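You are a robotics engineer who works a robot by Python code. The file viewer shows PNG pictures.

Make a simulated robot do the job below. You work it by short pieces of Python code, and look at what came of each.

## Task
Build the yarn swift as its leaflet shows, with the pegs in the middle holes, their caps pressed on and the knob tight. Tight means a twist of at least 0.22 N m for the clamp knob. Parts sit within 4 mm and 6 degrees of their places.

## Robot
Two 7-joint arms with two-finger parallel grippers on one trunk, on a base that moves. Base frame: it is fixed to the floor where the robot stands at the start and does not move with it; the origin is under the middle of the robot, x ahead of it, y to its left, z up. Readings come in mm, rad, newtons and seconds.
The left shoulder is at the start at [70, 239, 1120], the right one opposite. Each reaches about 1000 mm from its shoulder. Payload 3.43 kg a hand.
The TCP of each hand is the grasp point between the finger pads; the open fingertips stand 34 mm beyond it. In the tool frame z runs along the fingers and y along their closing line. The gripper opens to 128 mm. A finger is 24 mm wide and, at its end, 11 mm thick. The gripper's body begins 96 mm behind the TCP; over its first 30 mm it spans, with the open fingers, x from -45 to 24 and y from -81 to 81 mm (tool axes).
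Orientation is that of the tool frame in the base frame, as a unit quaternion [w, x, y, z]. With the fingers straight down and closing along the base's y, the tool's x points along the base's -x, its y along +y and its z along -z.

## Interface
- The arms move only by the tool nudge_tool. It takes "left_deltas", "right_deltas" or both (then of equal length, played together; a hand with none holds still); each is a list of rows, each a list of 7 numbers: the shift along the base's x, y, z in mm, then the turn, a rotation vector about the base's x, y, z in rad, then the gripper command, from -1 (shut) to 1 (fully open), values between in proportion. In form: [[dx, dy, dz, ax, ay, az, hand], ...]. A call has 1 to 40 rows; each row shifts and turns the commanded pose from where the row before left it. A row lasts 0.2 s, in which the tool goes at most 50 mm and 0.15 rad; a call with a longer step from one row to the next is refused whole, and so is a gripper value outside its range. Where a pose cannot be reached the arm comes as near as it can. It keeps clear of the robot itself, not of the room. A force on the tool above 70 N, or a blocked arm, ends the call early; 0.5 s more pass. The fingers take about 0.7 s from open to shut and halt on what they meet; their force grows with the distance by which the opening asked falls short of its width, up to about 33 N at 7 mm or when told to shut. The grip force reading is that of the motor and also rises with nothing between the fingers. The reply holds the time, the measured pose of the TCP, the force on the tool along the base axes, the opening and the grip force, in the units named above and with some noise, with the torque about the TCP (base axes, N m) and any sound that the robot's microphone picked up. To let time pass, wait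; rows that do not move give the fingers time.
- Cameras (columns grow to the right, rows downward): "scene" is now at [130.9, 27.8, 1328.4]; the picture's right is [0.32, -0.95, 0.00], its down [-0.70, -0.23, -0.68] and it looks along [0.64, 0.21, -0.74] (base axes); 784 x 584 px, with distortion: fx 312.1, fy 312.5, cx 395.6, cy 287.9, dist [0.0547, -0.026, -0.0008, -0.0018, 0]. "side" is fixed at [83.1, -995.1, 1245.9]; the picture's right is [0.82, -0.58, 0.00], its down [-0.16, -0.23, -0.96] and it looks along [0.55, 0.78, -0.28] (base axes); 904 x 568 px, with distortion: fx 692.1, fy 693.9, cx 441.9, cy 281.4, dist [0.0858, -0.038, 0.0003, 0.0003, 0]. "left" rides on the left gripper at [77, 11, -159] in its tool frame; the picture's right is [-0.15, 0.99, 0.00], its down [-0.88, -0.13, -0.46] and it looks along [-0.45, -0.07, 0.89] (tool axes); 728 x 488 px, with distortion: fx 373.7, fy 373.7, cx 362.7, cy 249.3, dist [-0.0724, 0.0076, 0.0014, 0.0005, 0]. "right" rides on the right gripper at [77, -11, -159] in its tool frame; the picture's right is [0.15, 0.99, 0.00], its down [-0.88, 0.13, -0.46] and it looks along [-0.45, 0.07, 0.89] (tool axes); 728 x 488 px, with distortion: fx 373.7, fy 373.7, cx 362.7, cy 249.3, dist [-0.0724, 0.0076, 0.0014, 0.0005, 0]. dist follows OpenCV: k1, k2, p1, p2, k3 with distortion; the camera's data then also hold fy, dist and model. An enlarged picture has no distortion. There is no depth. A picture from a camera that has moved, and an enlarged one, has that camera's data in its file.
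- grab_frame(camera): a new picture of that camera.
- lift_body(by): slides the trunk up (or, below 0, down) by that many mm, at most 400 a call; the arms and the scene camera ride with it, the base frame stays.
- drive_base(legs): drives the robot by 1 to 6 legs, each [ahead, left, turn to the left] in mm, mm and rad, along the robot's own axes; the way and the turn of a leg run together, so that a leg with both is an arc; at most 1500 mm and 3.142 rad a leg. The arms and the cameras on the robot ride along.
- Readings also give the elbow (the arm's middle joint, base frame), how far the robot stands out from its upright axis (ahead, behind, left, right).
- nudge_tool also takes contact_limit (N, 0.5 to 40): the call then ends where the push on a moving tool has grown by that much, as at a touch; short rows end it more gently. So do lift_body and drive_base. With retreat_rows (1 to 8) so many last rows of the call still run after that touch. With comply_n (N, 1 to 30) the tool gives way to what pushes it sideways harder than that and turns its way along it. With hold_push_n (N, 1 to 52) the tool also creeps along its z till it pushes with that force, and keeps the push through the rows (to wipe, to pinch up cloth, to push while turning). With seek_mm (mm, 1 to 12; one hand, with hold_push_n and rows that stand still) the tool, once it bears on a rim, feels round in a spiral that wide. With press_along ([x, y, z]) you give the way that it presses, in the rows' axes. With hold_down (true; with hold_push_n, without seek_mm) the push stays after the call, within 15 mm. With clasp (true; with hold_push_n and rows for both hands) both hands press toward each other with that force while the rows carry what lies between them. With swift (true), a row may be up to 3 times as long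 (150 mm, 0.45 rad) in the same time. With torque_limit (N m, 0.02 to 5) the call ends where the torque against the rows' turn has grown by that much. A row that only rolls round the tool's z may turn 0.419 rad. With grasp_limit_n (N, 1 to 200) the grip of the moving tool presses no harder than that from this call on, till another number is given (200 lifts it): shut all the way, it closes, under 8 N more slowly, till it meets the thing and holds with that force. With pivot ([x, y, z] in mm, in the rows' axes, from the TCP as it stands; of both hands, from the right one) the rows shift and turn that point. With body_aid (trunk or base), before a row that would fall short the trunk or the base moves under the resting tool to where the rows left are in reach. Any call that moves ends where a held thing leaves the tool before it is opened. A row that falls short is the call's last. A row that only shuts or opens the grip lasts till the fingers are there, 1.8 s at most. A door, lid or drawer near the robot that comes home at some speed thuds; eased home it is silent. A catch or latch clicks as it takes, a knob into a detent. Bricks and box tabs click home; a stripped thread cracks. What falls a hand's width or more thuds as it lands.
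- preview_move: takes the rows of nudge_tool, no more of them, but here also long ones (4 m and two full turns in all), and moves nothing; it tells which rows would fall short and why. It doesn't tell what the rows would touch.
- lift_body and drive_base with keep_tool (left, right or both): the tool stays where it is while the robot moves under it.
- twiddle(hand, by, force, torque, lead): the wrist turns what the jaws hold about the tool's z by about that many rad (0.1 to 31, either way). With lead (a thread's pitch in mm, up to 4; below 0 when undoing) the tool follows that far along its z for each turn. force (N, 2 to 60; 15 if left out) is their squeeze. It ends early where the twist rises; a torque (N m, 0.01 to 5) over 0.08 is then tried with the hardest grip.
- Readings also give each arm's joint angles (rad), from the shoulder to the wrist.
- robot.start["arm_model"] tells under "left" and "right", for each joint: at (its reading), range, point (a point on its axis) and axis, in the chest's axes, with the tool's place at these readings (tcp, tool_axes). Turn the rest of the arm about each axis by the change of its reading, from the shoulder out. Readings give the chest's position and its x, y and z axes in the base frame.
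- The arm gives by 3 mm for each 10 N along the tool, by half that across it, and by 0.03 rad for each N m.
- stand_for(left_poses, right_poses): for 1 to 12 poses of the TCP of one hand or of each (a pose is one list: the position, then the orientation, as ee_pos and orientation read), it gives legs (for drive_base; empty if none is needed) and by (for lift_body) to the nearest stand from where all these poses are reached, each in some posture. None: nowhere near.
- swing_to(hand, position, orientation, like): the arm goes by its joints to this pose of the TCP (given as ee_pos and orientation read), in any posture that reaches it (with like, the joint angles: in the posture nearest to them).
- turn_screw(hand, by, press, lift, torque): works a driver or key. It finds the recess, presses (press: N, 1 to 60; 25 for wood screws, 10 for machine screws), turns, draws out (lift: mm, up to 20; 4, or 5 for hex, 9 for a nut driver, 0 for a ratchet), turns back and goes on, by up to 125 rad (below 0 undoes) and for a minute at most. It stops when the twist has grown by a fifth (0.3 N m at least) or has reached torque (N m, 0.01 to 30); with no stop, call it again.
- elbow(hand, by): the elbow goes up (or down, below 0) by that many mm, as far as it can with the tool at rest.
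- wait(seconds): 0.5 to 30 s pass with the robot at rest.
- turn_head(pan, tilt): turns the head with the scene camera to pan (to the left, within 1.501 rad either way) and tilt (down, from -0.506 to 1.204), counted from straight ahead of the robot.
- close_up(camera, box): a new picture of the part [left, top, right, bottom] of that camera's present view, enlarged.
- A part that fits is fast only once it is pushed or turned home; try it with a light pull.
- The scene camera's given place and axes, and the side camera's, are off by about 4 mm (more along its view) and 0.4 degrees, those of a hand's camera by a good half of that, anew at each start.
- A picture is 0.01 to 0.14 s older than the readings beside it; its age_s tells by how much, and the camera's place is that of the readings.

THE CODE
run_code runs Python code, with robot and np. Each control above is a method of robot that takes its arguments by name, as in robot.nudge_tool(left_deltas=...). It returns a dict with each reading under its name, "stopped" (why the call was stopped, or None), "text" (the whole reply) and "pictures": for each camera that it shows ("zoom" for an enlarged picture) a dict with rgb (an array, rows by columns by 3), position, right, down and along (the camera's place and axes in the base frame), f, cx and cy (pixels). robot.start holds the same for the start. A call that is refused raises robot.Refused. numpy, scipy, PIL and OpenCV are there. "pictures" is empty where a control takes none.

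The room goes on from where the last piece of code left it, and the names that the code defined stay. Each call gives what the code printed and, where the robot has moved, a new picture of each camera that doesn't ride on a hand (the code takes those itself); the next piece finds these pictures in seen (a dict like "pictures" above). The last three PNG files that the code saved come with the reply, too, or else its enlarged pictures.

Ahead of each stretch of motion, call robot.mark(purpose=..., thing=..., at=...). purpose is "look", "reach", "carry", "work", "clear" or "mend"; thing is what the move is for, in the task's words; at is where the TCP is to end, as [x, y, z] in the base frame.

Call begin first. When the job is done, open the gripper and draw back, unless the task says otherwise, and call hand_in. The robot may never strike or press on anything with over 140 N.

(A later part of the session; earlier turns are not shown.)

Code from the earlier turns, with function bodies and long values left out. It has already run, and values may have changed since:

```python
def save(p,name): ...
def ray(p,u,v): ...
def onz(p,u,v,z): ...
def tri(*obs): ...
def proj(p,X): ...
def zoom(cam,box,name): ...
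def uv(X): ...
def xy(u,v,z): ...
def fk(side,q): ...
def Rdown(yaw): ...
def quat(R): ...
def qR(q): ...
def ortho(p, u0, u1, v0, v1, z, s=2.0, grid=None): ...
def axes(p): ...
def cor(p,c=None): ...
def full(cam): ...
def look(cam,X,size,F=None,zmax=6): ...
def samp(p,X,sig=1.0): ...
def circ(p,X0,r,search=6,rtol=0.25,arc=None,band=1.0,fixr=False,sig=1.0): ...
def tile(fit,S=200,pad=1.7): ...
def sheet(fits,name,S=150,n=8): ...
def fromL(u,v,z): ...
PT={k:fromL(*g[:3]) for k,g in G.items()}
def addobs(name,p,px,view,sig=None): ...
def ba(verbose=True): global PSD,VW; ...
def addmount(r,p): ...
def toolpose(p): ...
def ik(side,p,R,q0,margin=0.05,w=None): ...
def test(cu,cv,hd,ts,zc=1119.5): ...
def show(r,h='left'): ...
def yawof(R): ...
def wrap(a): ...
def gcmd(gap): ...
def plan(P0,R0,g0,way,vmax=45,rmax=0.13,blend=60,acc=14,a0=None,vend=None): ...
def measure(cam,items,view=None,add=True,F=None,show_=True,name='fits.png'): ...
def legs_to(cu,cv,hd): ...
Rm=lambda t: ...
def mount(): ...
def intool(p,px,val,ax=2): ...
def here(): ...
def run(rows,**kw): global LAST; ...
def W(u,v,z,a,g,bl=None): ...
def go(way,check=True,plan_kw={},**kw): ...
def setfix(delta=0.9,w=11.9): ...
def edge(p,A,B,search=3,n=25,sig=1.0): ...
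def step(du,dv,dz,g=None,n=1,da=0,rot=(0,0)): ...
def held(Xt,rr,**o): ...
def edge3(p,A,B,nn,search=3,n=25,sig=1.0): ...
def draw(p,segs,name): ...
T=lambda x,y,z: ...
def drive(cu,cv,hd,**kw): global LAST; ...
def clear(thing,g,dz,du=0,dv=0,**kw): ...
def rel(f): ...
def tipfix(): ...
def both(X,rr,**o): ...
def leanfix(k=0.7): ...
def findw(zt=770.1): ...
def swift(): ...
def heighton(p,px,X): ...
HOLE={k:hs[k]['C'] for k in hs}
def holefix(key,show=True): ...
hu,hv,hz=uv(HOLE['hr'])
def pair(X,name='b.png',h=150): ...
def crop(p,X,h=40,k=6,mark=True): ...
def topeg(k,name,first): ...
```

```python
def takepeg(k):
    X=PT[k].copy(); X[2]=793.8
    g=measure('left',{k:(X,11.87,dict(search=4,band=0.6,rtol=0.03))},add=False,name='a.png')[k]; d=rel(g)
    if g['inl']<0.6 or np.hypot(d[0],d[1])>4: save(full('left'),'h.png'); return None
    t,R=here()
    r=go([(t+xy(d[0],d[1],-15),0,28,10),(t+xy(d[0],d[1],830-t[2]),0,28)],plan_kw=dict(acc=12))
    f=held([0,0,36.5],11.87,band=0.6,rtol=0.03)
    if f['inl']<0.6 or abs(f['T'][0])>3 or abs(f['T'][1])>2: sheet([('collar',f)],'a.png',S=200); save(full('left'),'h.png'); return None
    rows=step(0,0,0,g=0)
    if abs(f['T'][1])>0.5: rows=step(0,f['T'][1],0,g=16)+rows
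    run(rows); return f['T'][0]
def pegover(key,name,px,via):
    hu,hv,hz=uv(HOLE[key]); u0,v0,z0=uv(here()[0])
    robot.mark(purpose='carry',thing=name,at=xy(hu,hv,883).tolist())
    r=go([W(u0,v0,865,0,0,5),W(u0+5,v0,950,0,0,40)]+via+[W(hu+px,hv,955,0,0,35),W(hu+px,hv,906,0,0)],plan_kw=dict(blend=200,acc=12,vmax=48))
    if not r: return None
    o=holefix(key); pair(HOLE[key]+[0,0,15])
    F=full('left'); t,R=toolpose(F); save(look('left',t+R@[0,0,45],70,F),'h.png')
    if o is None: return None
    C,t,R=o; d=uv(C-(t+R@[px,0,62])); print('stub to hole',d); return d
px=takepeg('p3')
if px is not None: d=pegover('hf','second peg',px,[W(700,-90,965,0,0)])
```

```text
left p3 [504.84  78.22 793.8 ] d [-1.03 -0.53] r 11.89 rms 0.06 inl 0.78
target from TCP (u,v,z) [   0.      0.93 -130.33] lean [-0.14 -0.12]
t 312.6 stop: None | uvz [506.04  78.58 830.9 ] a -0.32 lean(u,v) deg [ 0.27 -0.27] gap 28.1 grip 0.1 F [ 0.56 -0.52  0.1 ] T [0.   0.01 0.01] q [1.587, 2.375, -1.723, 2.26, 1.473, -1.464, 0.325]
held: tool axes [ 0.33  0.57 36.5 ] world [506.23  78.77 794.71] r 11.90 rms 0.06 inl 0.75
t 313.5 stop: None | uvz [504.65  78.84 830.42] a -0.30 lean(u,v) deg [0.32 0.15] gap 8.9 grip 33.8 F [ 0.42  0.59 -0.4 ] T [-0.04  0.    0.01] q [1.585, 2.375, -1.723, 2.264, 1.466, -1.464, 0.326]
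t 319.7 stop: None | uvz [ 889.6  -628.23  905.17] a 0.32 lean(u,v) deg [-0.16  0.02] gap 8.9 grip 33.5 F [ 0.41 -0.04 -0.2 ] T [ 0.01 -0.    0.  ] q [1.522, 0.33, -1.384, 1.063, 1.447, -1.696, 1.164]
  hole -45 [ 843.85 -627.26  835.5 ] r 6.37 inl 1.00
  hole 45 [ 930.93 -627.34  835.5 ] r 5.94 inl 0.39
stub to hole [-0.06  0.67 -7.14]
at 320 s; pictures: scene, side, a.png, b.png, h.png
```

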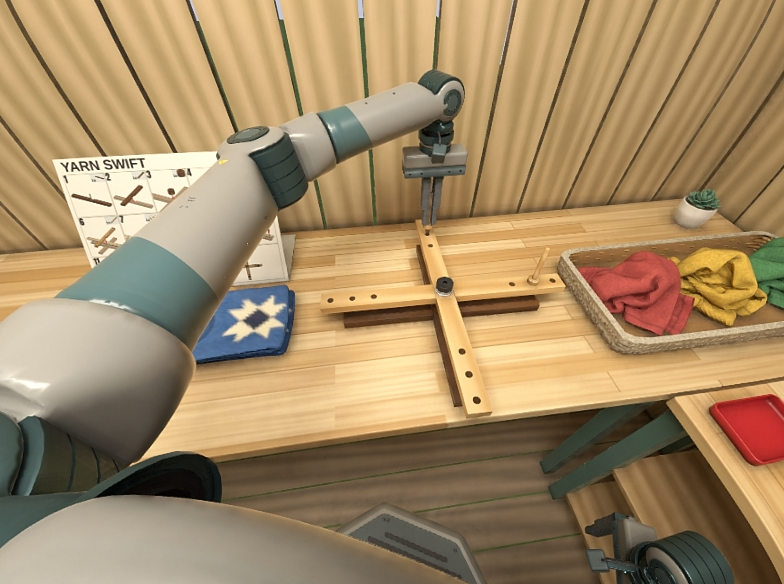

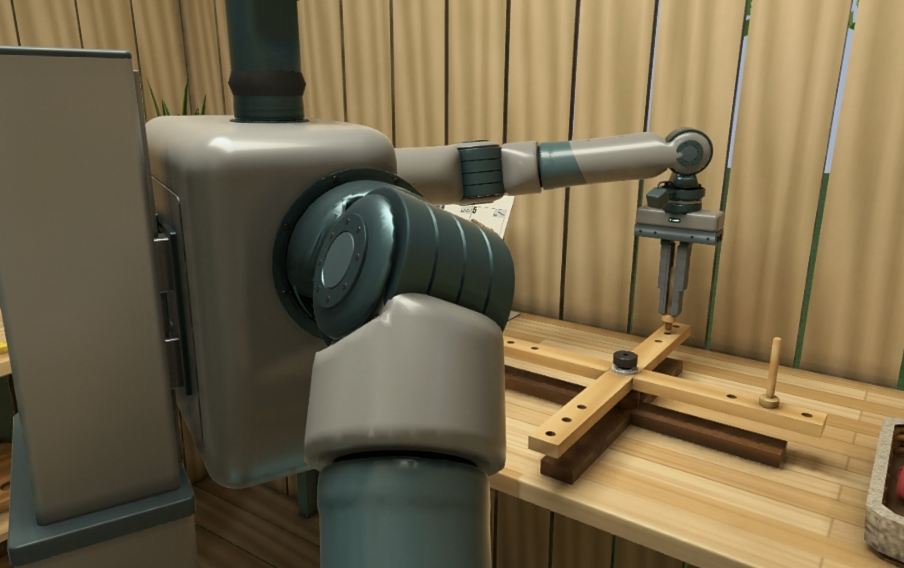

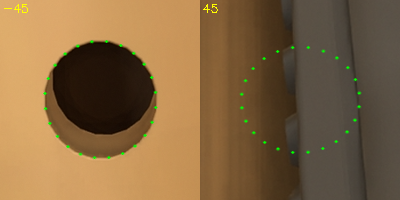

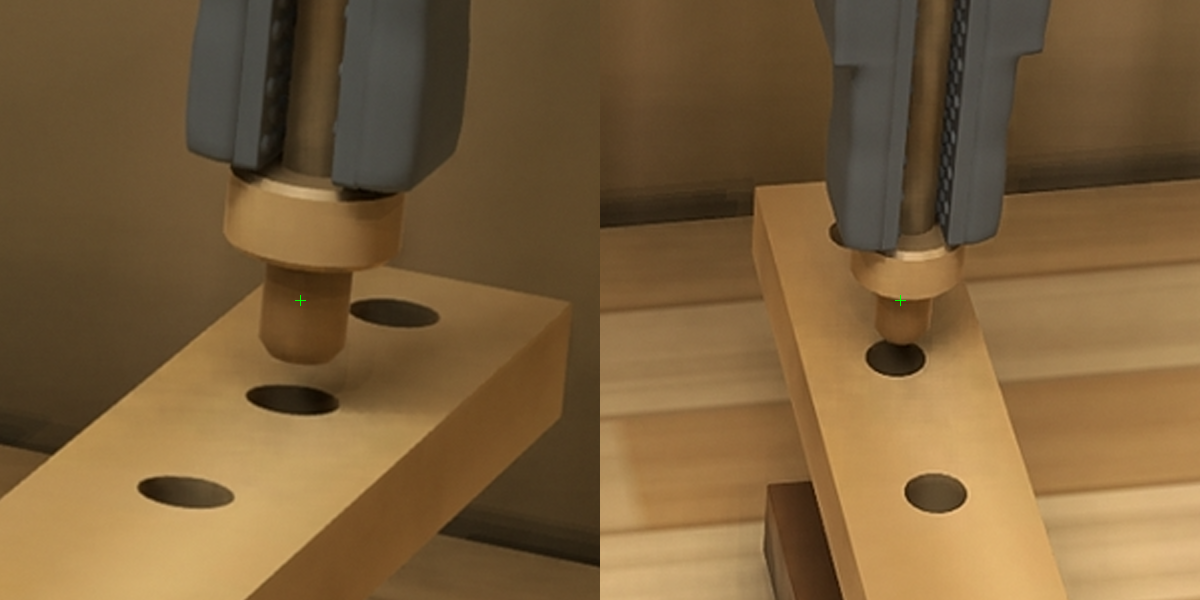

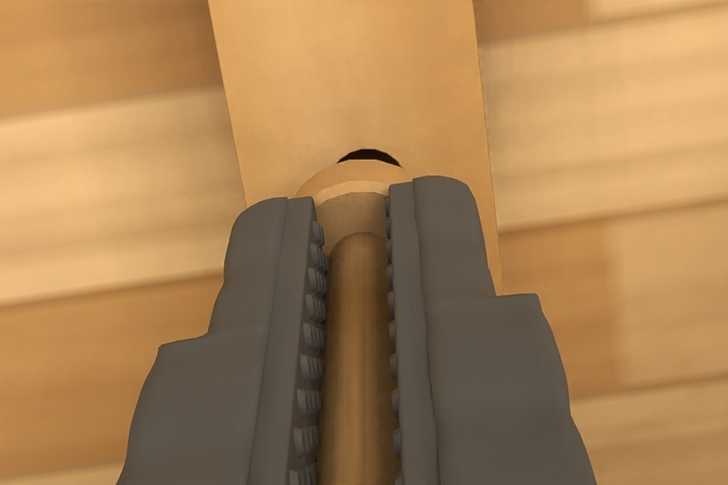

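```python
def seatpeg(key,d):
    dz=d[2]-15
    r=run(step(d[0],d[1],-3,n=1)+step(0,0,dz+3-3.5,n=8),contact_limit=5)
    pair(HOLE[key],'c.png')
    z=here()[0][2]; print('TCP z',z); return z<884.3
def hoverpeg(k,name,first):
    pu,pv,pz=uv(PT[k]); robot.mark(purpose='reach',thing=name,at=xy(pu,pv,830).tolist())
    return go(first+[W(pu,pv-0.5,924,0,28)],plan_kw=dict(blend=220,acc=16,vmax=48))
if seatpeg('hf',d):
    clear('second peg',28,95)
    hoverpeg('p2','third peg',[W(880,-610,985,0,28,20),W(680,-30,975,0,28)])
    px=takepeg('p2')
    if px is not None: d=pegover('hn','third peg',px,[W(680,-20,965,0,0),W(680,-450,965,0,0)])
```

```text
t 322.3 stop: None | uvz [ 889.64 -627.02  881.03] a 0.34 lean(u,v) deg [-0.1  -0.01] gap 8.9 grip 32.8 F [ 1.5  -0.85  1.  ] T [-0.04 -0.05  0.01] q [1.489, 0.337, -1.388, 1.072, 1.428, -1.669, 1.164]
TCP z 881.0309668115893
t 324.2 stop: None | uvz [ 888.51 -626.35  975.04] a 0.33 lean(u,v) deg [-0.12  0.08] gap 27.8 grip 0.0 F [-0.31  0.32 -0.1 ] T [-0.04  0.    0.03] q [1.611, 0.318, -1.349, 1.033, 1.484, -1.791, 1.154]
t 329.6 stop: None | uvz [506.01 132.67 923.8 ] a -0.14 lean(u,v) deg [-0.1  -0.06] gap 27.8 grip 0.0 F [ 0.5  -0.07  0.2 ] T [ 0.    0.   -0.02] q [1.583, 2.391, -1.45, 2.114, 1.63, -1.686, 0.161]
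left p2 [504.15 134.47 793.8 ] d [-0.92  0.76] r 11.88 rms 0.07 inl 0.75
target from TCP (u,v,z) [  -1.41    1.32 -129.7 ] lean [-0.08 -0.04]
t 331.2 stop: None | uvz [504.19 133.61 831.32] a -0.29 lean(u,v) deg [-0.09 -0.1 ] gap 27.8 grip 0.0 F [0.54 0.02 0.6 ] T [ 0.01 -0.   -0.01] q [1.669, 2.403, -1.73, 2.108, 1.463, -1.531, 0.147]
held: tool axes [ 0.24  0.45 36.5 ] world [504.04 133.51 794.73] r 11.84 rms 0.06 inl 0.75
t 331.8 stop: None | uvz [504.51 133.5  830.9 ] a 0.31 lean(u,v) deg [-0.06 -0.1 ] gap 8.9 grip 33.1 F [-0.35 -0.09  2.4 ] T [ 0.03 -0.02  0.01] q [1.67, 2.403, -1.731, 2.108, 1.461, -1.529, 0.157]
   >> left_mean force: [0.19, 0.08, 0.55]
t 338.1 stop: None | uvz [ 499.41 -627.02  905.75] a -0.23 lean(u,v) deg [-0.05 -0.07] gap 8.9 grip 32.5 F [ 0.19  0.25 -0.2 ] T [ 0.03 -0.02  0.01] q [1.564, 0.251, -1.494, 2.182, 1.606, -1.635, 2.365]
  hole -45 [ 546.95 -624.1   835.5 ] r 6.15 inl 0.40
  hole 45 [ 453.43 -630.28  835.5 ] r 6.48 inl 1.00
stub to hole [-1.1  -2.04 -8.7 ]
at 338 s; pictures: scene, side, a.png, b.png, h.png
```

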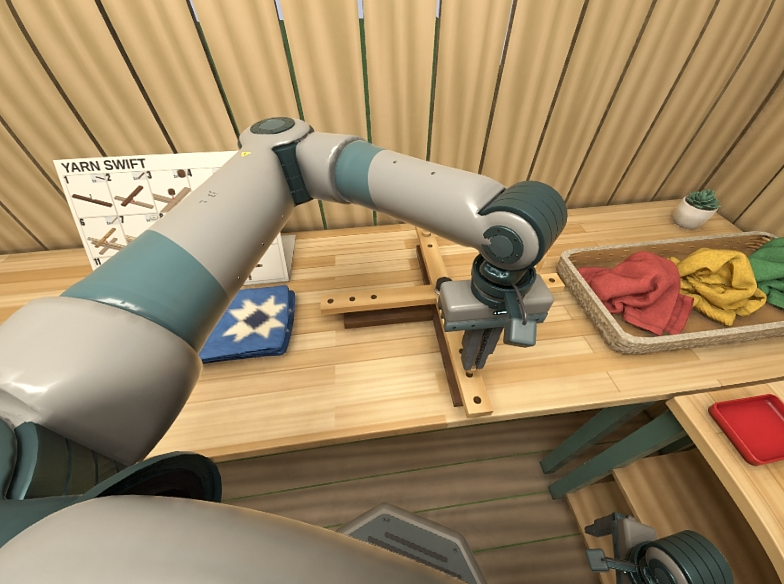

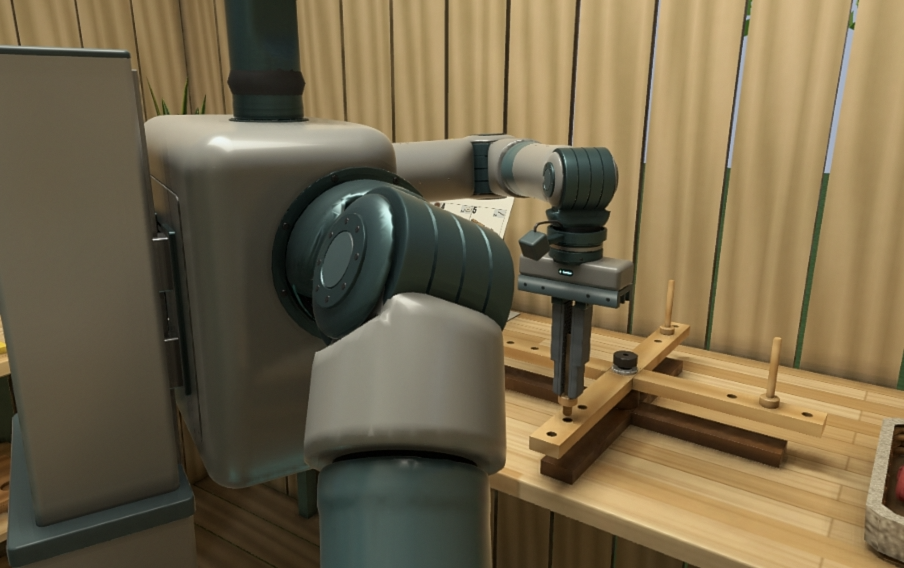

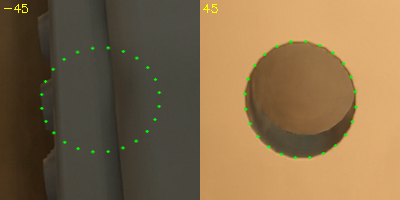

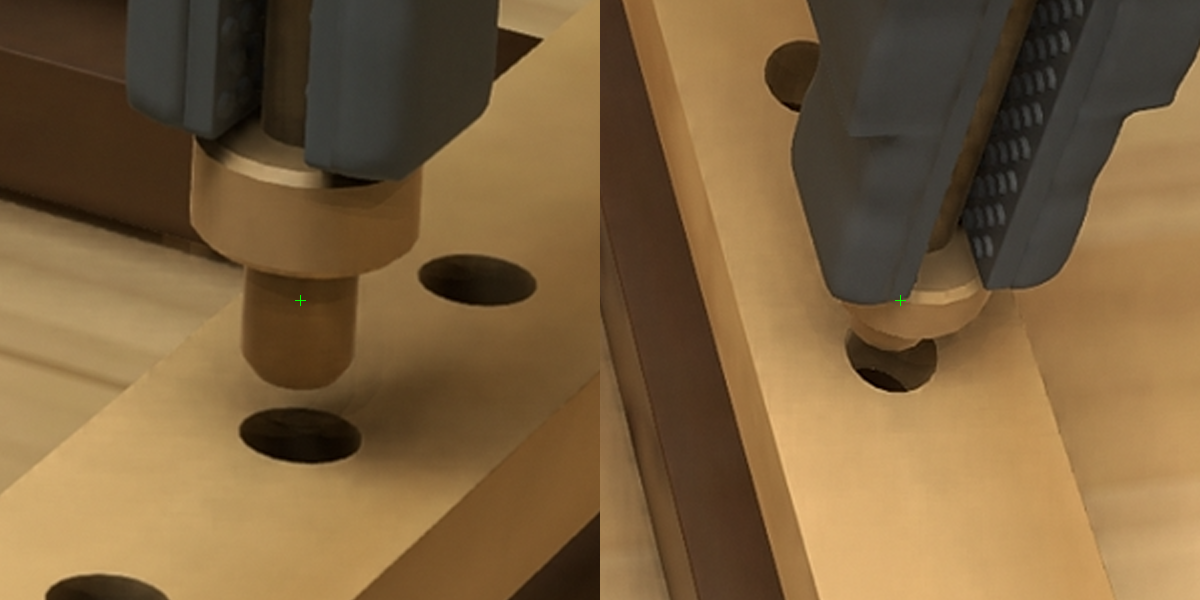

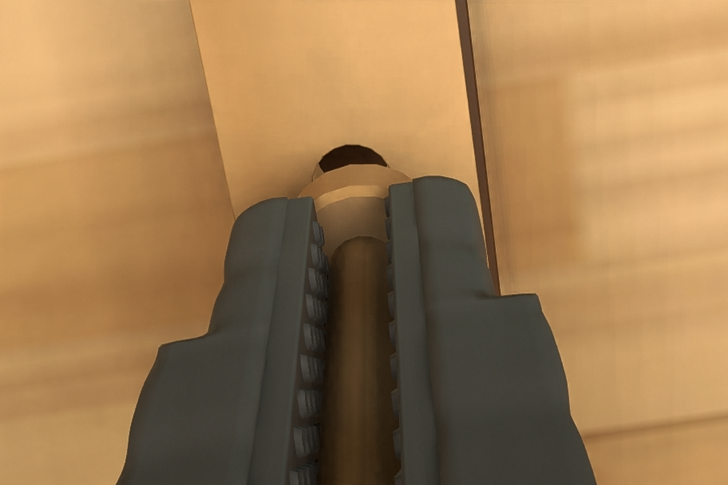

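```python
d=np.array([-1.0,-1.8,d[2]])
if seatpeg('hn',d):
    clear('third peg',28,95)
    hoverpeg('p1','fourth peg',[W(510,-618,985,0,28,20),W(680,-450,985,0,28),W(680,0,970,0,28)])
    px=takepeg('p1')
    if px is not None: d=pegover('hl','fourth peg',px,[W(690,-30,965,0,0)])
```

```text
t 340.8 stop: stopped in row 9 (left hand): the force on the tool changed by as much as was asked; the commanded pose now lies on the row's line, as far along as the tool got | uvz [ 499.19 -629.63  882.13] a -0.23 lean(u,v) deg [-0.07 -0.06] gap 8.9 grip 33.3 F [0.16 0.16 1.4 ] T [ 0.05  0.03 -0.04] q [1.527, 0.246, -1.527, 2.178, 1.553, -1.62, 2.365]
   >> stopped in row 9 (left hand): the force on the tool changed by as much as was asked; the commanded pose now lies on the row's line, as far along as the tool got
TCP z 882.1311622781777
t 342.7 stop: None | uvz [ 498.55 -629.6   977.09] a -0.25 lean(u,v) deg [-0.1   0.02] gap 27.8 grip 0.1 F [ 0.34 -0.23  0.7 ] T [ 0.02 -0.02 -0.01] q [1.672, 0.239, -1.389, 2.147, 1.766, -1.686, 2.363]
t 348.6 stop: None | uvz [504.58 189.12 922.24] a -0.26 lean(u,v) deg [0.27 0.05] gap 27.8 grip 0.0 F [0.68 0.72 0.1 ] T [0.   0.   0.01] q [1.534, 2.398, -1.452, 1.95, 1.63, -1.644, -0.01]
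left p1 [504.2  189.29 793.8 ] d [-0.04  0.51] r 11.89 rms 0.06 inl 0.78
target from TCP (u,v,z) [  -0.64   -0.25 -128.18] lean [0.29 0.04]
t 350.3 stop: None | uvz [504.28 187.82 830.33] a 0.31 lean(u,v) deg [ 0.08 -0.18] gap 27.8 grip 0.0 F [-0.7  -0.49  0.1 ] T [0.01 0.01 0.01] q [1.621, 2.398, -1.71, 1.948, 1.499, -1.485, -0.002]
held: tool axes [ 0.01  1.23 36.5 ] world [504.9  188.38 793.37] r 11.88 rms 0.07 inl 0.78
t 351.0 stop: None | uvz [504.26 189.67 831.23] a 0.26 lean(u,v) deg [ 0.12 -0.23] gap 8.9 grip 32.8 F [-0.89 -0.11  0.4 ] T [0.01 0.02 0.01] q [1.621, 2.396, -1.71, 1.944, 1.501, -1.485, -0.005]
t 356.4 stop: None | uvz [ 694.01 -433.05  905.96] a -0.07 lean(u,v) deg [-0.27 -0.04] gap 8.9 grip 32.9 F [-0.17 -0.79  0.6 ] T [-0.01  0.03 -0.01] q [1.457, 0.885, -1.347, 2.143, 1.587, -1.723, 1.688]
  hole -45 [ 693.04 -478.12  835.5 ] r 6.42 inl 1.00
  hole 45 [ 692.48 -388.04  835.5 ] r 6.44 inl 1.00
  scale 0.9991
stub to hole [-1.02  0.36 -8.83]
at 356 s; pictures: scene, side, a.png, b.png, h.png
```

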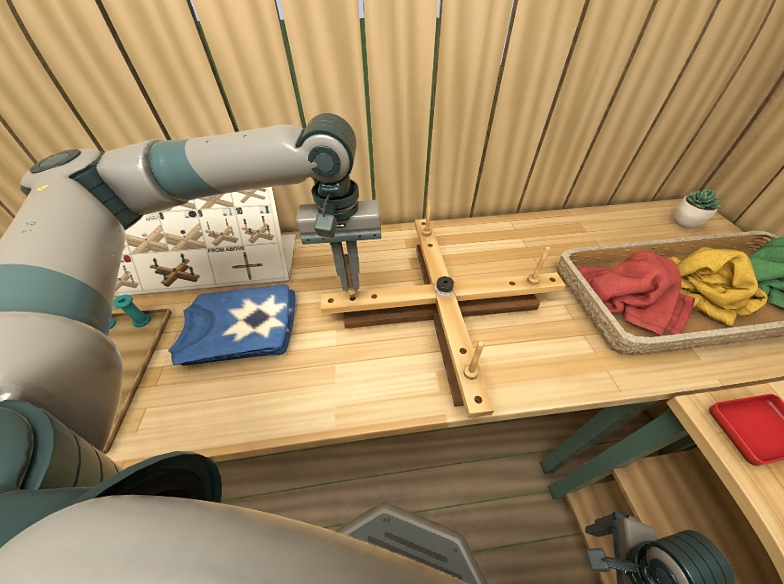

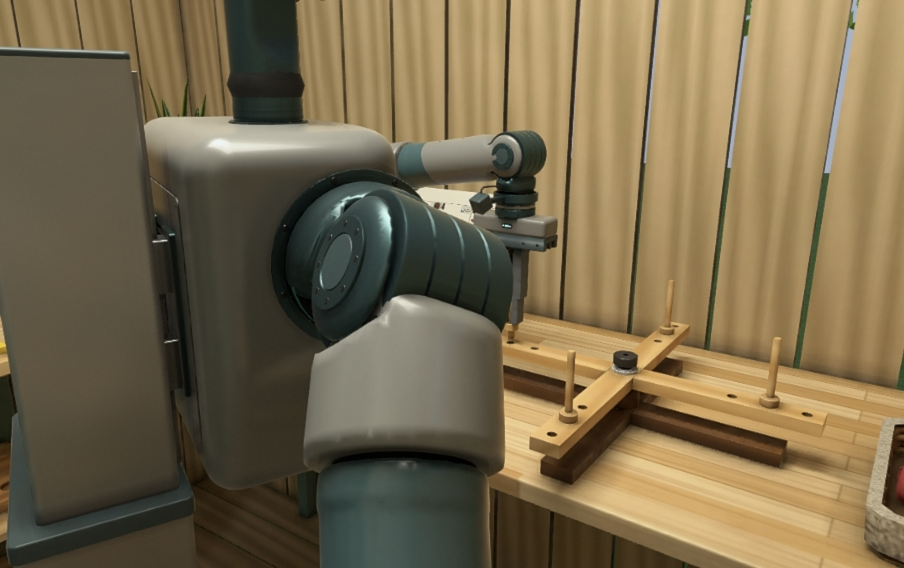

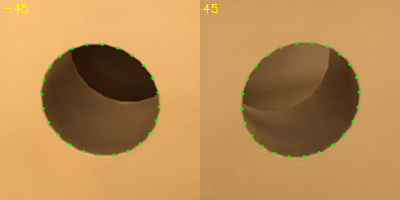

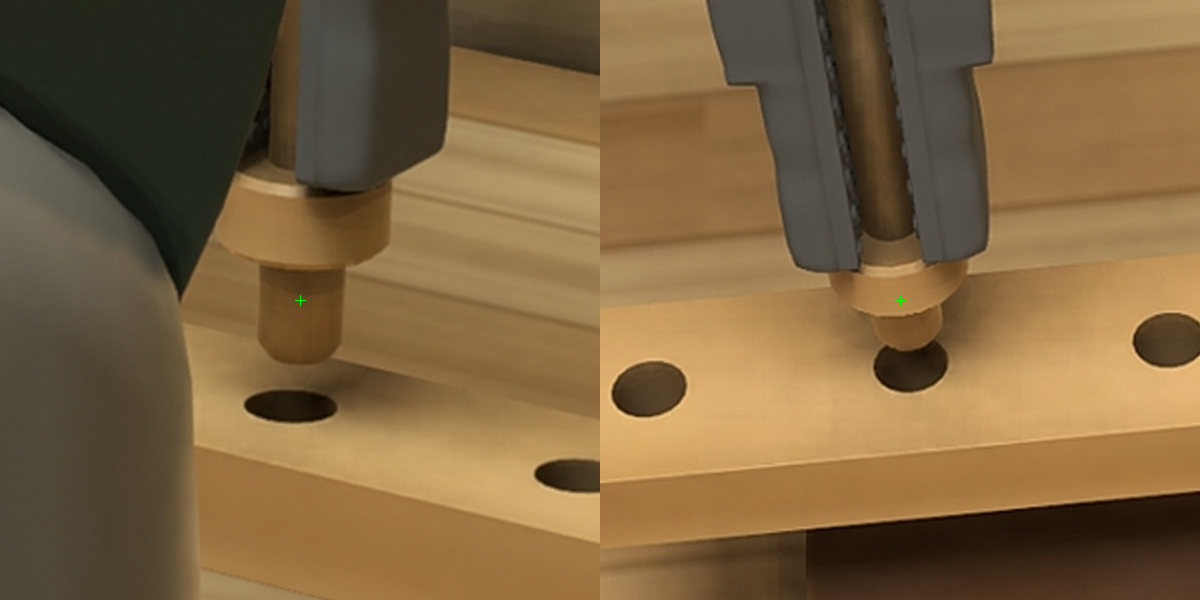

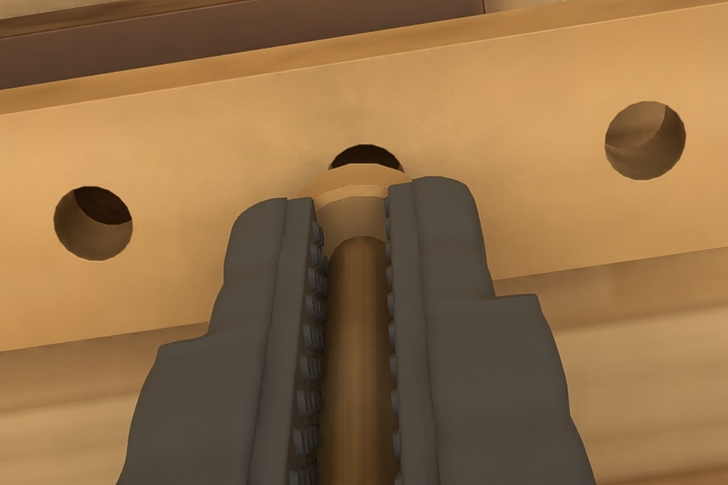

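```python
def hoverspool(k,name,first):
    pu,pv,pz=uv(PT[k]); robot.mark(purpose='reach',thing=name,at=xy(pu,pv,801).tolist())
    r=go(first+[W(pu,pv,930,0,46,40),W(pu,pv,880,0,46)],plan_kw=dict(blend=200,acc=16,vmax=48))
    if not r: return None
    X=PT[k].copy(); X[2]=835.2
    g=measure('left',{k:(X,16.95,dict(search=4,band=0.6,rtol=0.03))},add=False,name='a.png')[k]; d=rel(g)
    if g['inl']<0.6 or np.hypot(d[0],d[1])>4: save(full('left'),'h.png'); return None
    save(g['p'],'h.png'); return d
if seatpeg('hl',d):
    clear('fourth peg',28,95)
    d=hoverspool('sD','first spool',[W(695,-423,985,0,36,20)])
```

```text
t 358.9 stop: stopped in row 9 (left hand): the force on the tool changed by as much as was asked; the commanded pose now lies on the row's line, as far along as the tool got | uvz [ 693.58 -433.19  881.96] a -0.06 lean(u,v) deg [-0.31 -0.05] gap 8.9 grip 33.2 F [ 0.29  0.22 -0.7 ] T [-0.05 -0.02 -0.02] q [1.424, 0.89, -1.381, 2.149, 1.538, -1.684, 1.684]
   >> stopped in row 9 (left hand): the force on the tool changed by as much as was asked; the commanded pose now lies on the row's line, as far along as the tool got
TCP z 881.9616570212793
t 360.8 stop: None | uvz [ 692.74 -432.64  976.71] a -0.05 lean(u,v) deg [-0.3   0.01] gap 27.9 grip 0.1 F [0.8  0.46 0.1 ] T [ 0.01 -0.03  0.03] q [1.607, 0.876, -1.333, 2.117, 1.735, -1.784, 1.698]
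t 365.0 stop: None | uvz [745.45  28.62 879.74] a -0.13 lean(u,v) deg [ 0.02 -0.08] gap 45.8 grip 0.0 F [0.35 0.09 0.  ] T [-0.   -0.01 -0.04] q [1.421, 1.78, -1.463, 1.82, 1.592, -1.524, 0.475]
left sD [743.53  29.01 835.2 ] d [-0.75 -0.16] r 16.77 rms 0.06 inl 0.92
target from TCP (u,v,z) [ -1.81   0.45 -43.58] lean [-0.03 -0.12]
at 365 s; pictures: scene, side, c.png, a.png, h.png
```

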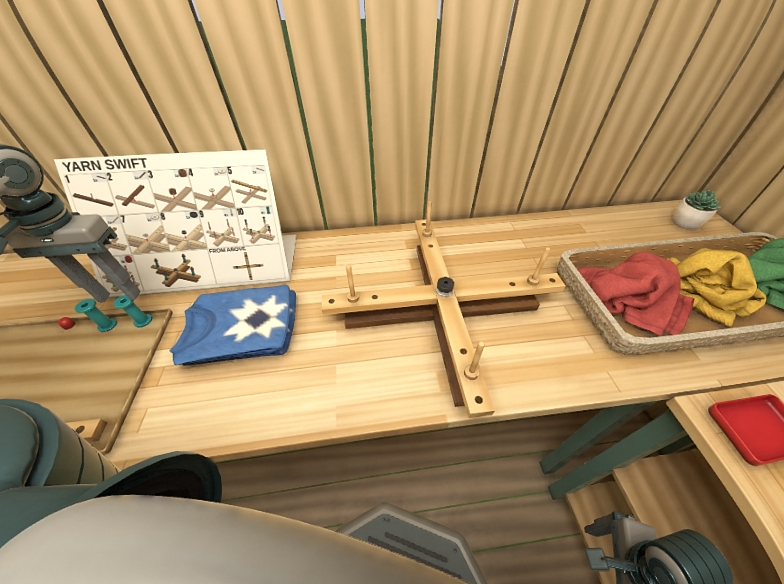

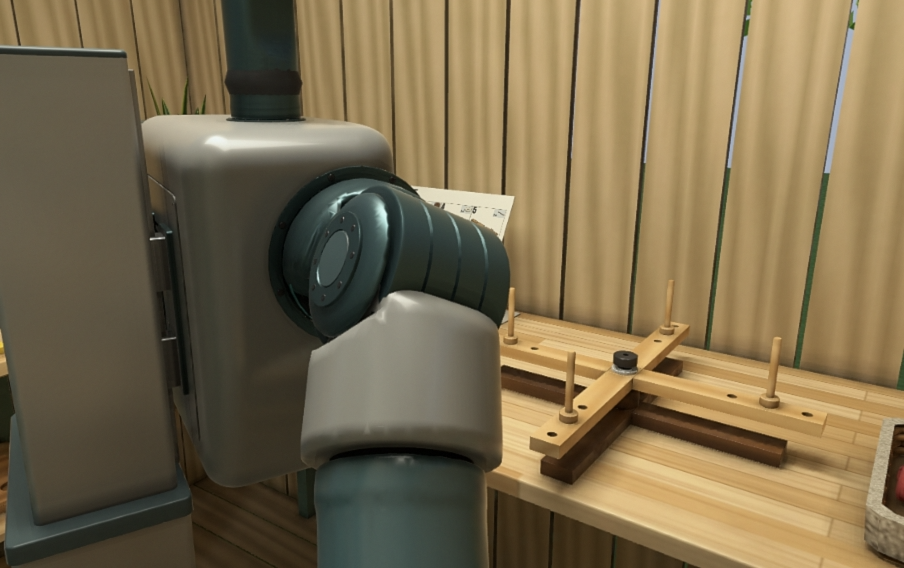

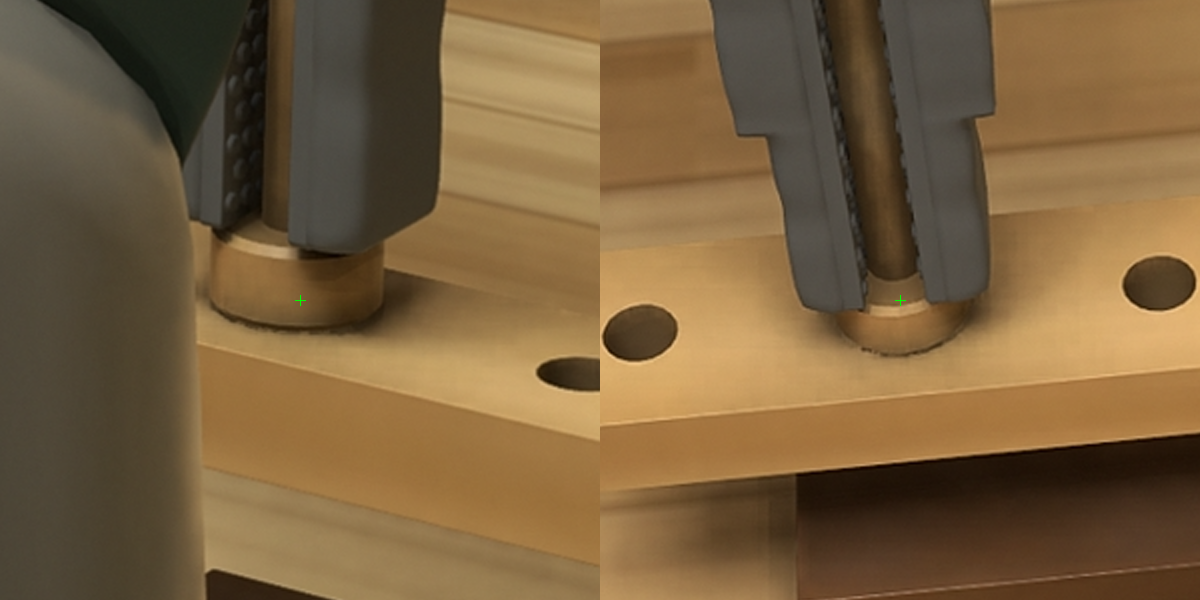

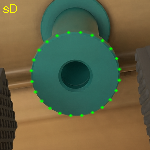

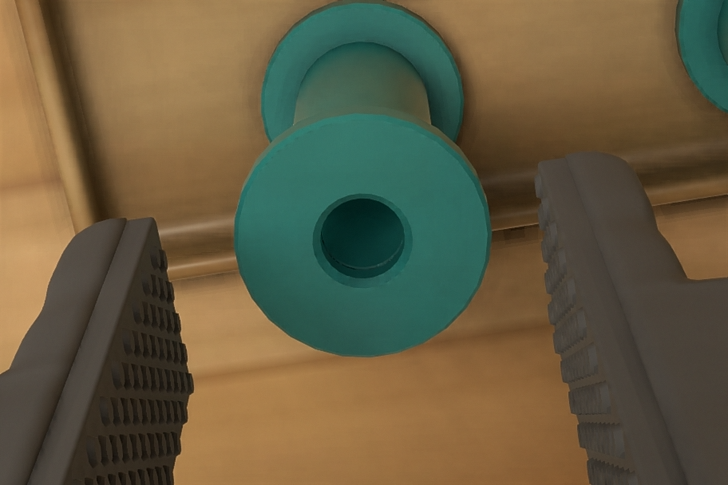

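```python
def scaled(f,rt):
    o=cor(f['p'])['position']; return o+(f['C']-o)*rt/f['r']
def spoolrel(k):
    X=PT[k].copy(); X[2]=835.2
    g=measure('left',{k:(X,16.92,dict(search=4,band=0.6,rtol=0.03))},add=False,name='a.png')[k]
    t,R=toolpose(g['p']); d=uv(scaled(g,16.92)-t); print('top from TCP',d); return g,d
g,d=spoolrel('sD'); print('rim foot',uv(onz(cor(g['p']),62,130,765.4)),uv(onz(cor(g['p']),520,178,765.4)))
def downspool(d):
    t,R=here()
    r=go([(t+xy(d[0],d[1],-10),0,44,8),(t+xy(d[0],d[1],d[2]-34.0),0,44)],plan_kw=dict(acc=10))
    f=held([0,0,-34],16.92,band=0.6,rtol=0.03); T=f['R'].T@(scaled(f,16.92)-f['t']); print('scaled',T); return f,T
f,T=downspool(d); save(full('left'),'h.png')
```

```text
left sD [743.52  29.01 835.2 ] d [-0.76 -0.16] r 16.77 rms 0.05 inl 0.90
top from TCP [ -1.15   0.35 -45.43]
rim foot [741.66 -22.34 765.4 ] [761.67  53.79 765.4 ]
t 366.7 stop: None | uvz [745.74  29.15 800.89] a 0.10 lean(u,v) deg [0.23 0.1 ] gap 44.3 grip 0.1 F [-0.7  -0.18 -0.3 ] T [-0.01  0.    0.  ] q [1.319, 1.756, -1.595, 1.799, 1.55, -1.293, 0.487]
held: tool axes [  1.15  -0.49 -34.01] world [744.35  29.15 835.38] r 16.74 rms 0.08 inl 0.88
scaled [  0.36  -0.61 -32.68]
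at 367 s; pictures: scene, side, a.png, h.png
```

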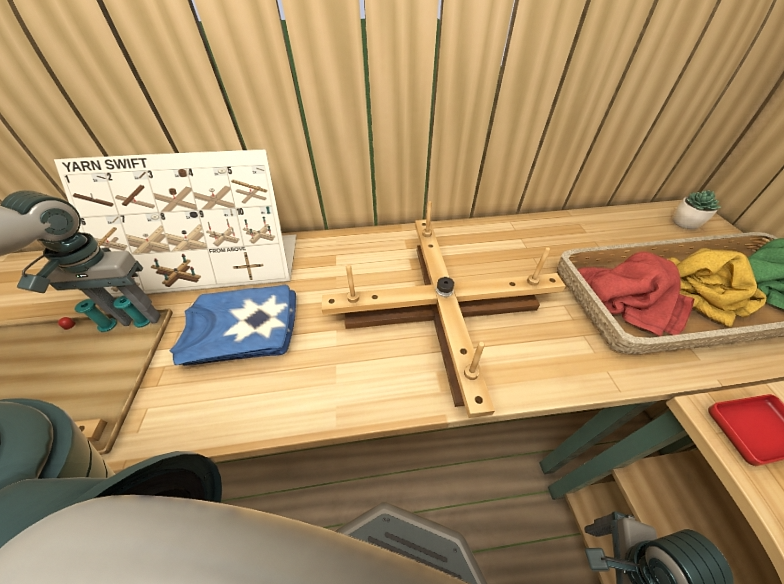

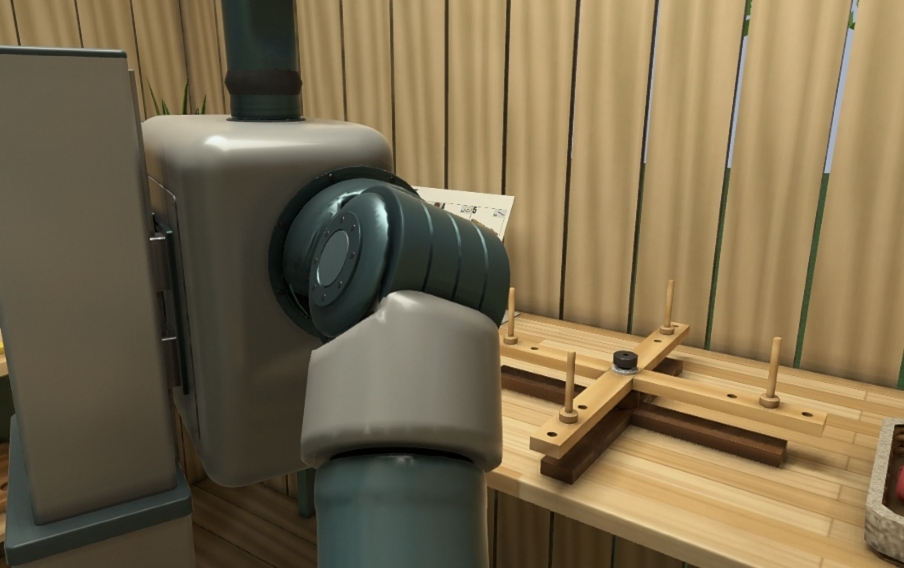

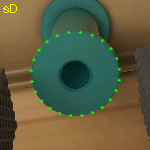

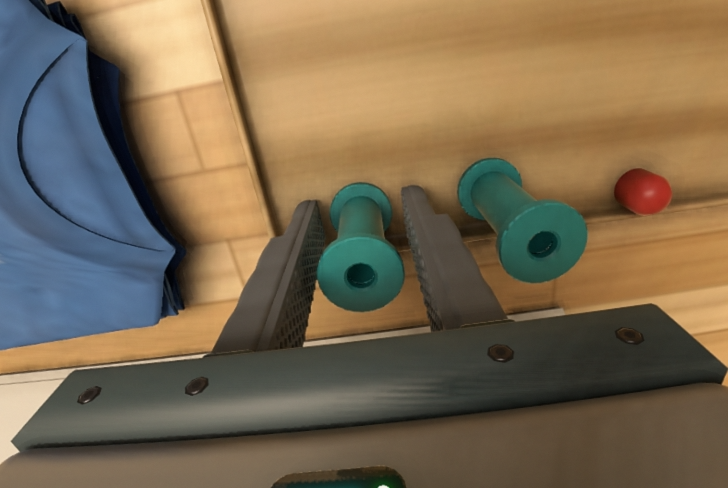

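```python
def spoolheld():
    f=held([0,0,-34.3],16.8,band=0.6,rtol=0.03)
    f2=held([0,0,31.6],16.8,band=0.6,rtol=0.02,arc=[110,250])
    sheet([('top',f),('foot',f2)],'a.png',S=300); return f['T'],f2['T']
def pegfix(key):
    """peg axis from its collar and from the neighbouring holes, in the present hand picture"""
    o=holefix(key,show=False); F=full('left'); t,R=toolpose(F)
    X=(o[0] if o else HOLE[key]).copy(); X[2]+=10
    g=circ(look('left',X,45,F),X,11.87,search=2 if o else 4,rtol=0.02,band=0.6,arc=[70,290]); print('  collar',uv(g['C']),'r %.2f inl %.2f'%(g['r'],g['inl']),'hole',uv(X))
    sheet([('collar',g)],'a.png',S=300); return g,X,t,R
def spoolover(key,name,Tb,via):
    hu,hv,hz=uv(HOLE[key]); u0,v0,z0=uv(here()[0])
    robot.mark(purpose='carry',thing=name,at=xy(hu,hv,881).tolist())
    r=go([W(u0,v0,960,0,0,70)]+via+[W(hu+Tb[0],hv,1000,0,0,25),W(hu+Tb[0],hv,972,0,0)],plan_kw=dict(blend=200,acc=13,vmax=48))
    if not r: return None
    g,X,t,R=pegfix(key); B=t+R@[Tb[0],Tb[1],35.6]; d=uv(g['C']+[0,0,84]-B); print('foot to peg top',d,'by holes',uv(X+[0,0,84]-B))
    pair(HOLE[key]+[0,0,94]); save(look('left',t+R@[0,0,30],110),'h.png'); return d
r=run(step(0,0,0,g=0))
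Tt,Tb=spoolheld()
d=spoolover('hr','first spool',Tb,[W(735,-250,1000,0,0)])
```

```text
t 367.5 stop: None | uvz [745.54  28.81 800.7 ] a 0.09 lean(u,v) deg [0.15 0.09] gap 33.2 grip 33.0 F [-0.48 -0.47  0.1 ] T [-0.01 -0.01 -0.01] q [1.318, 1.754, -1.593, 1.799, 1.55, -1.293, 0.487]
   >> left_mean force: [-0.22, -0.07, -0.19]
held: tool axes [  0.63  -0.11 -34.3 ] world [744.75  29.22 835.5 ] r 16.79 rms 0.08 inl 0.81
held: tool axes [ 0.35 -0.25 31.6 ] world [745.21  29.17 769.6 ] r 16.98 rms 0.05 inl 1.00
t 373.9 stop: None | uvz [ 692.85 -823.28  972.84] a 0.02 lean(u,v) deg [0.23 0.12] gap 33.2 grip 33.2 F [ 0.22 -0.29 -0.6 ] T [ 0.04  0.03 -0.02] q [1.698, -0.056, -1.518, 1.075, 1.656, -1.67, 1.578]
  hole -45 [ 695.68 -778.59  835.5 ] r 6.40 inl 1.00
  hole 45 [ 696.17 -868.35  835.5 ] r 6.41 inl 1.00
  scale 1.0028
  collar [ 696.7  -823.9   844.69] r 11.96 inl 1.00 hole [ 696.14 -823.5   844.69]
foot to peg top [ 3.56 -0.18 -8.69] by holes [ 3.    0.22 -8.69]
at 374 s; pictures: scene, side, a.png, b.png, h.png
```

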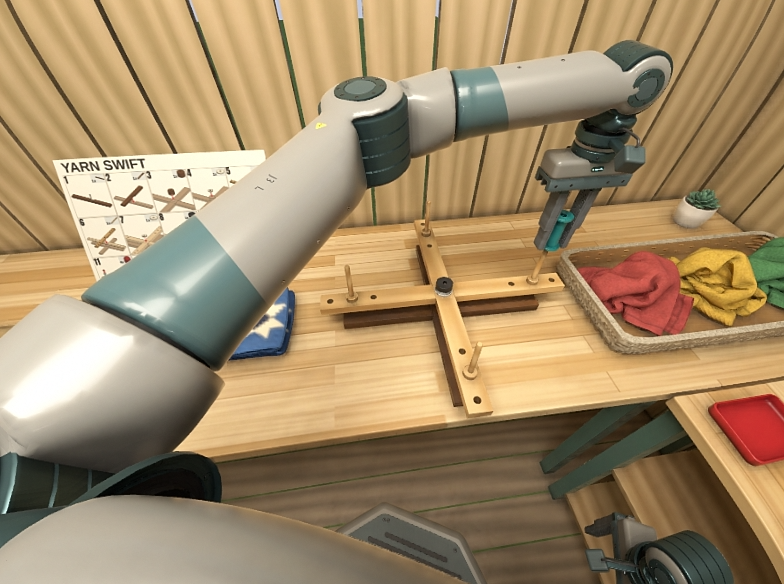

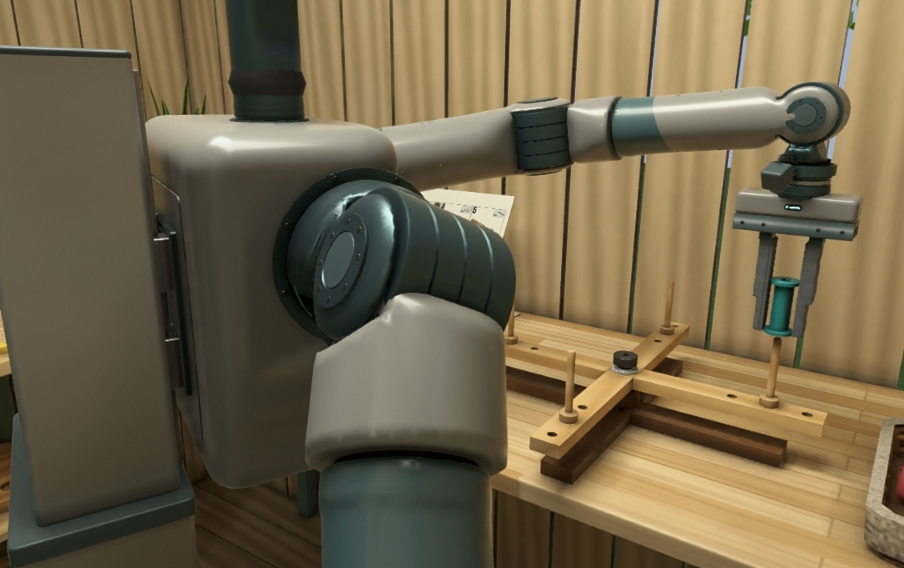

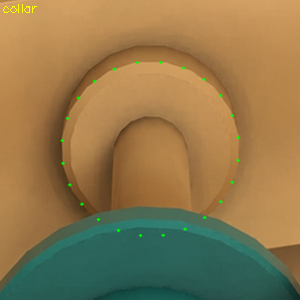

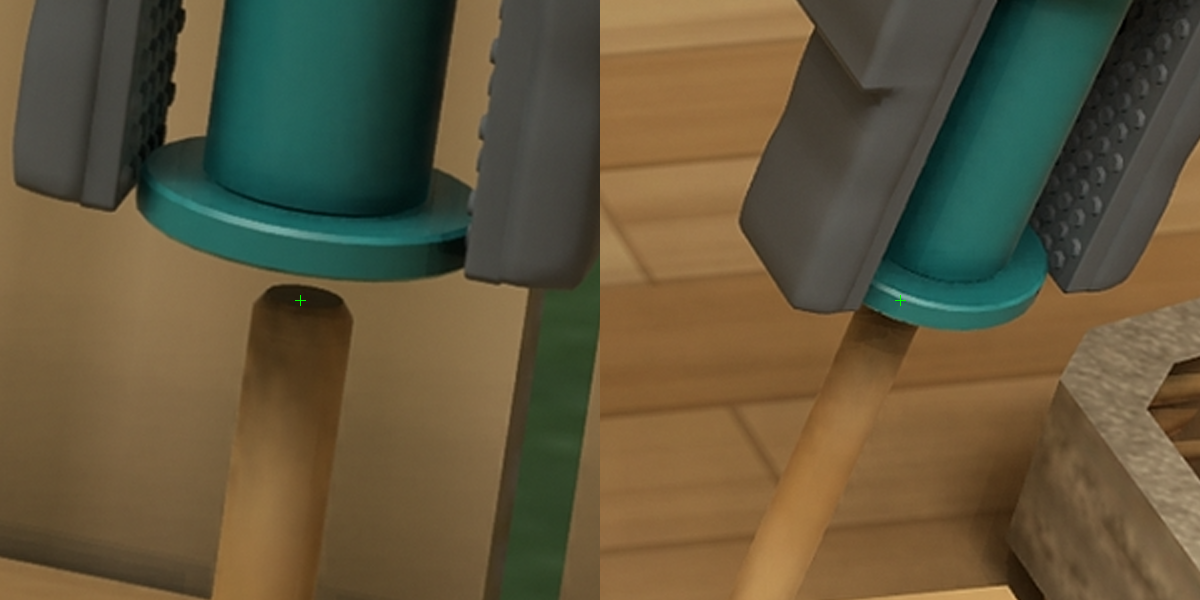

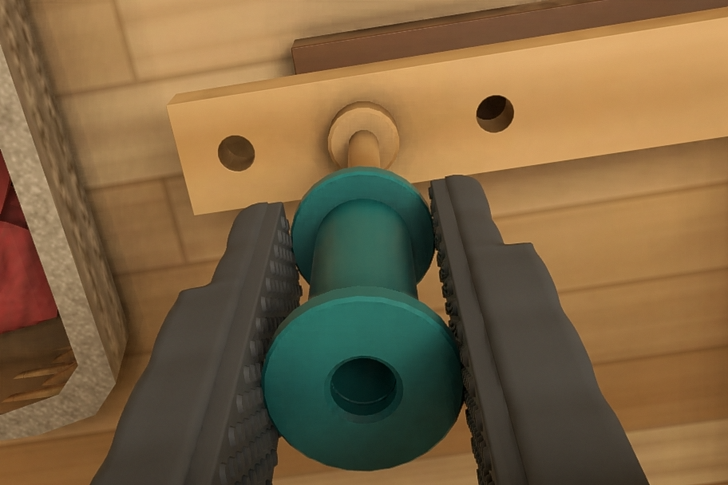

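```python
def seatspool(key,d):
    r=run(step(d[0],d[1],-2,n=2)+step(0,0,d[2]+2-8,n=5)+step(0,0,-70,n=14)+step(0,0,-9,n=3),contact_limit=4)
    pair(HOLE[key]+[0,0,12],'c.png'); z=here()[0][2]; print('TCP z',z); return z<883
ok=seatspool('hr',np.array([3.3,0,d[2]]))
```

```text
t 379.4 stop: stopped in row 24 (left hand): the force on the tool changed by as much as was asked; the commanded pose now lies on the row's line, as far along as the tool got | uvz [ 695.38 -822.21  881.9 ] a 0.05 lean(u,v) deg [0.15 0.2 ] gap 33.2 grip 33.3 F [-0.17  1.01  0.5 ] T [ 0.01 -0.03  0.01] q [1.567, -0.045, -1.569, 1.103, 1.562, -1.571, 1.588]
   >> stopped in row 24 (left hand): the force on the tool changed by as much as was asked; the commanded pose now lies on the row's line, as far along as the tool got
TCP z 881.8964239611237
at 379 s; pictures: scene, side, c.png
```

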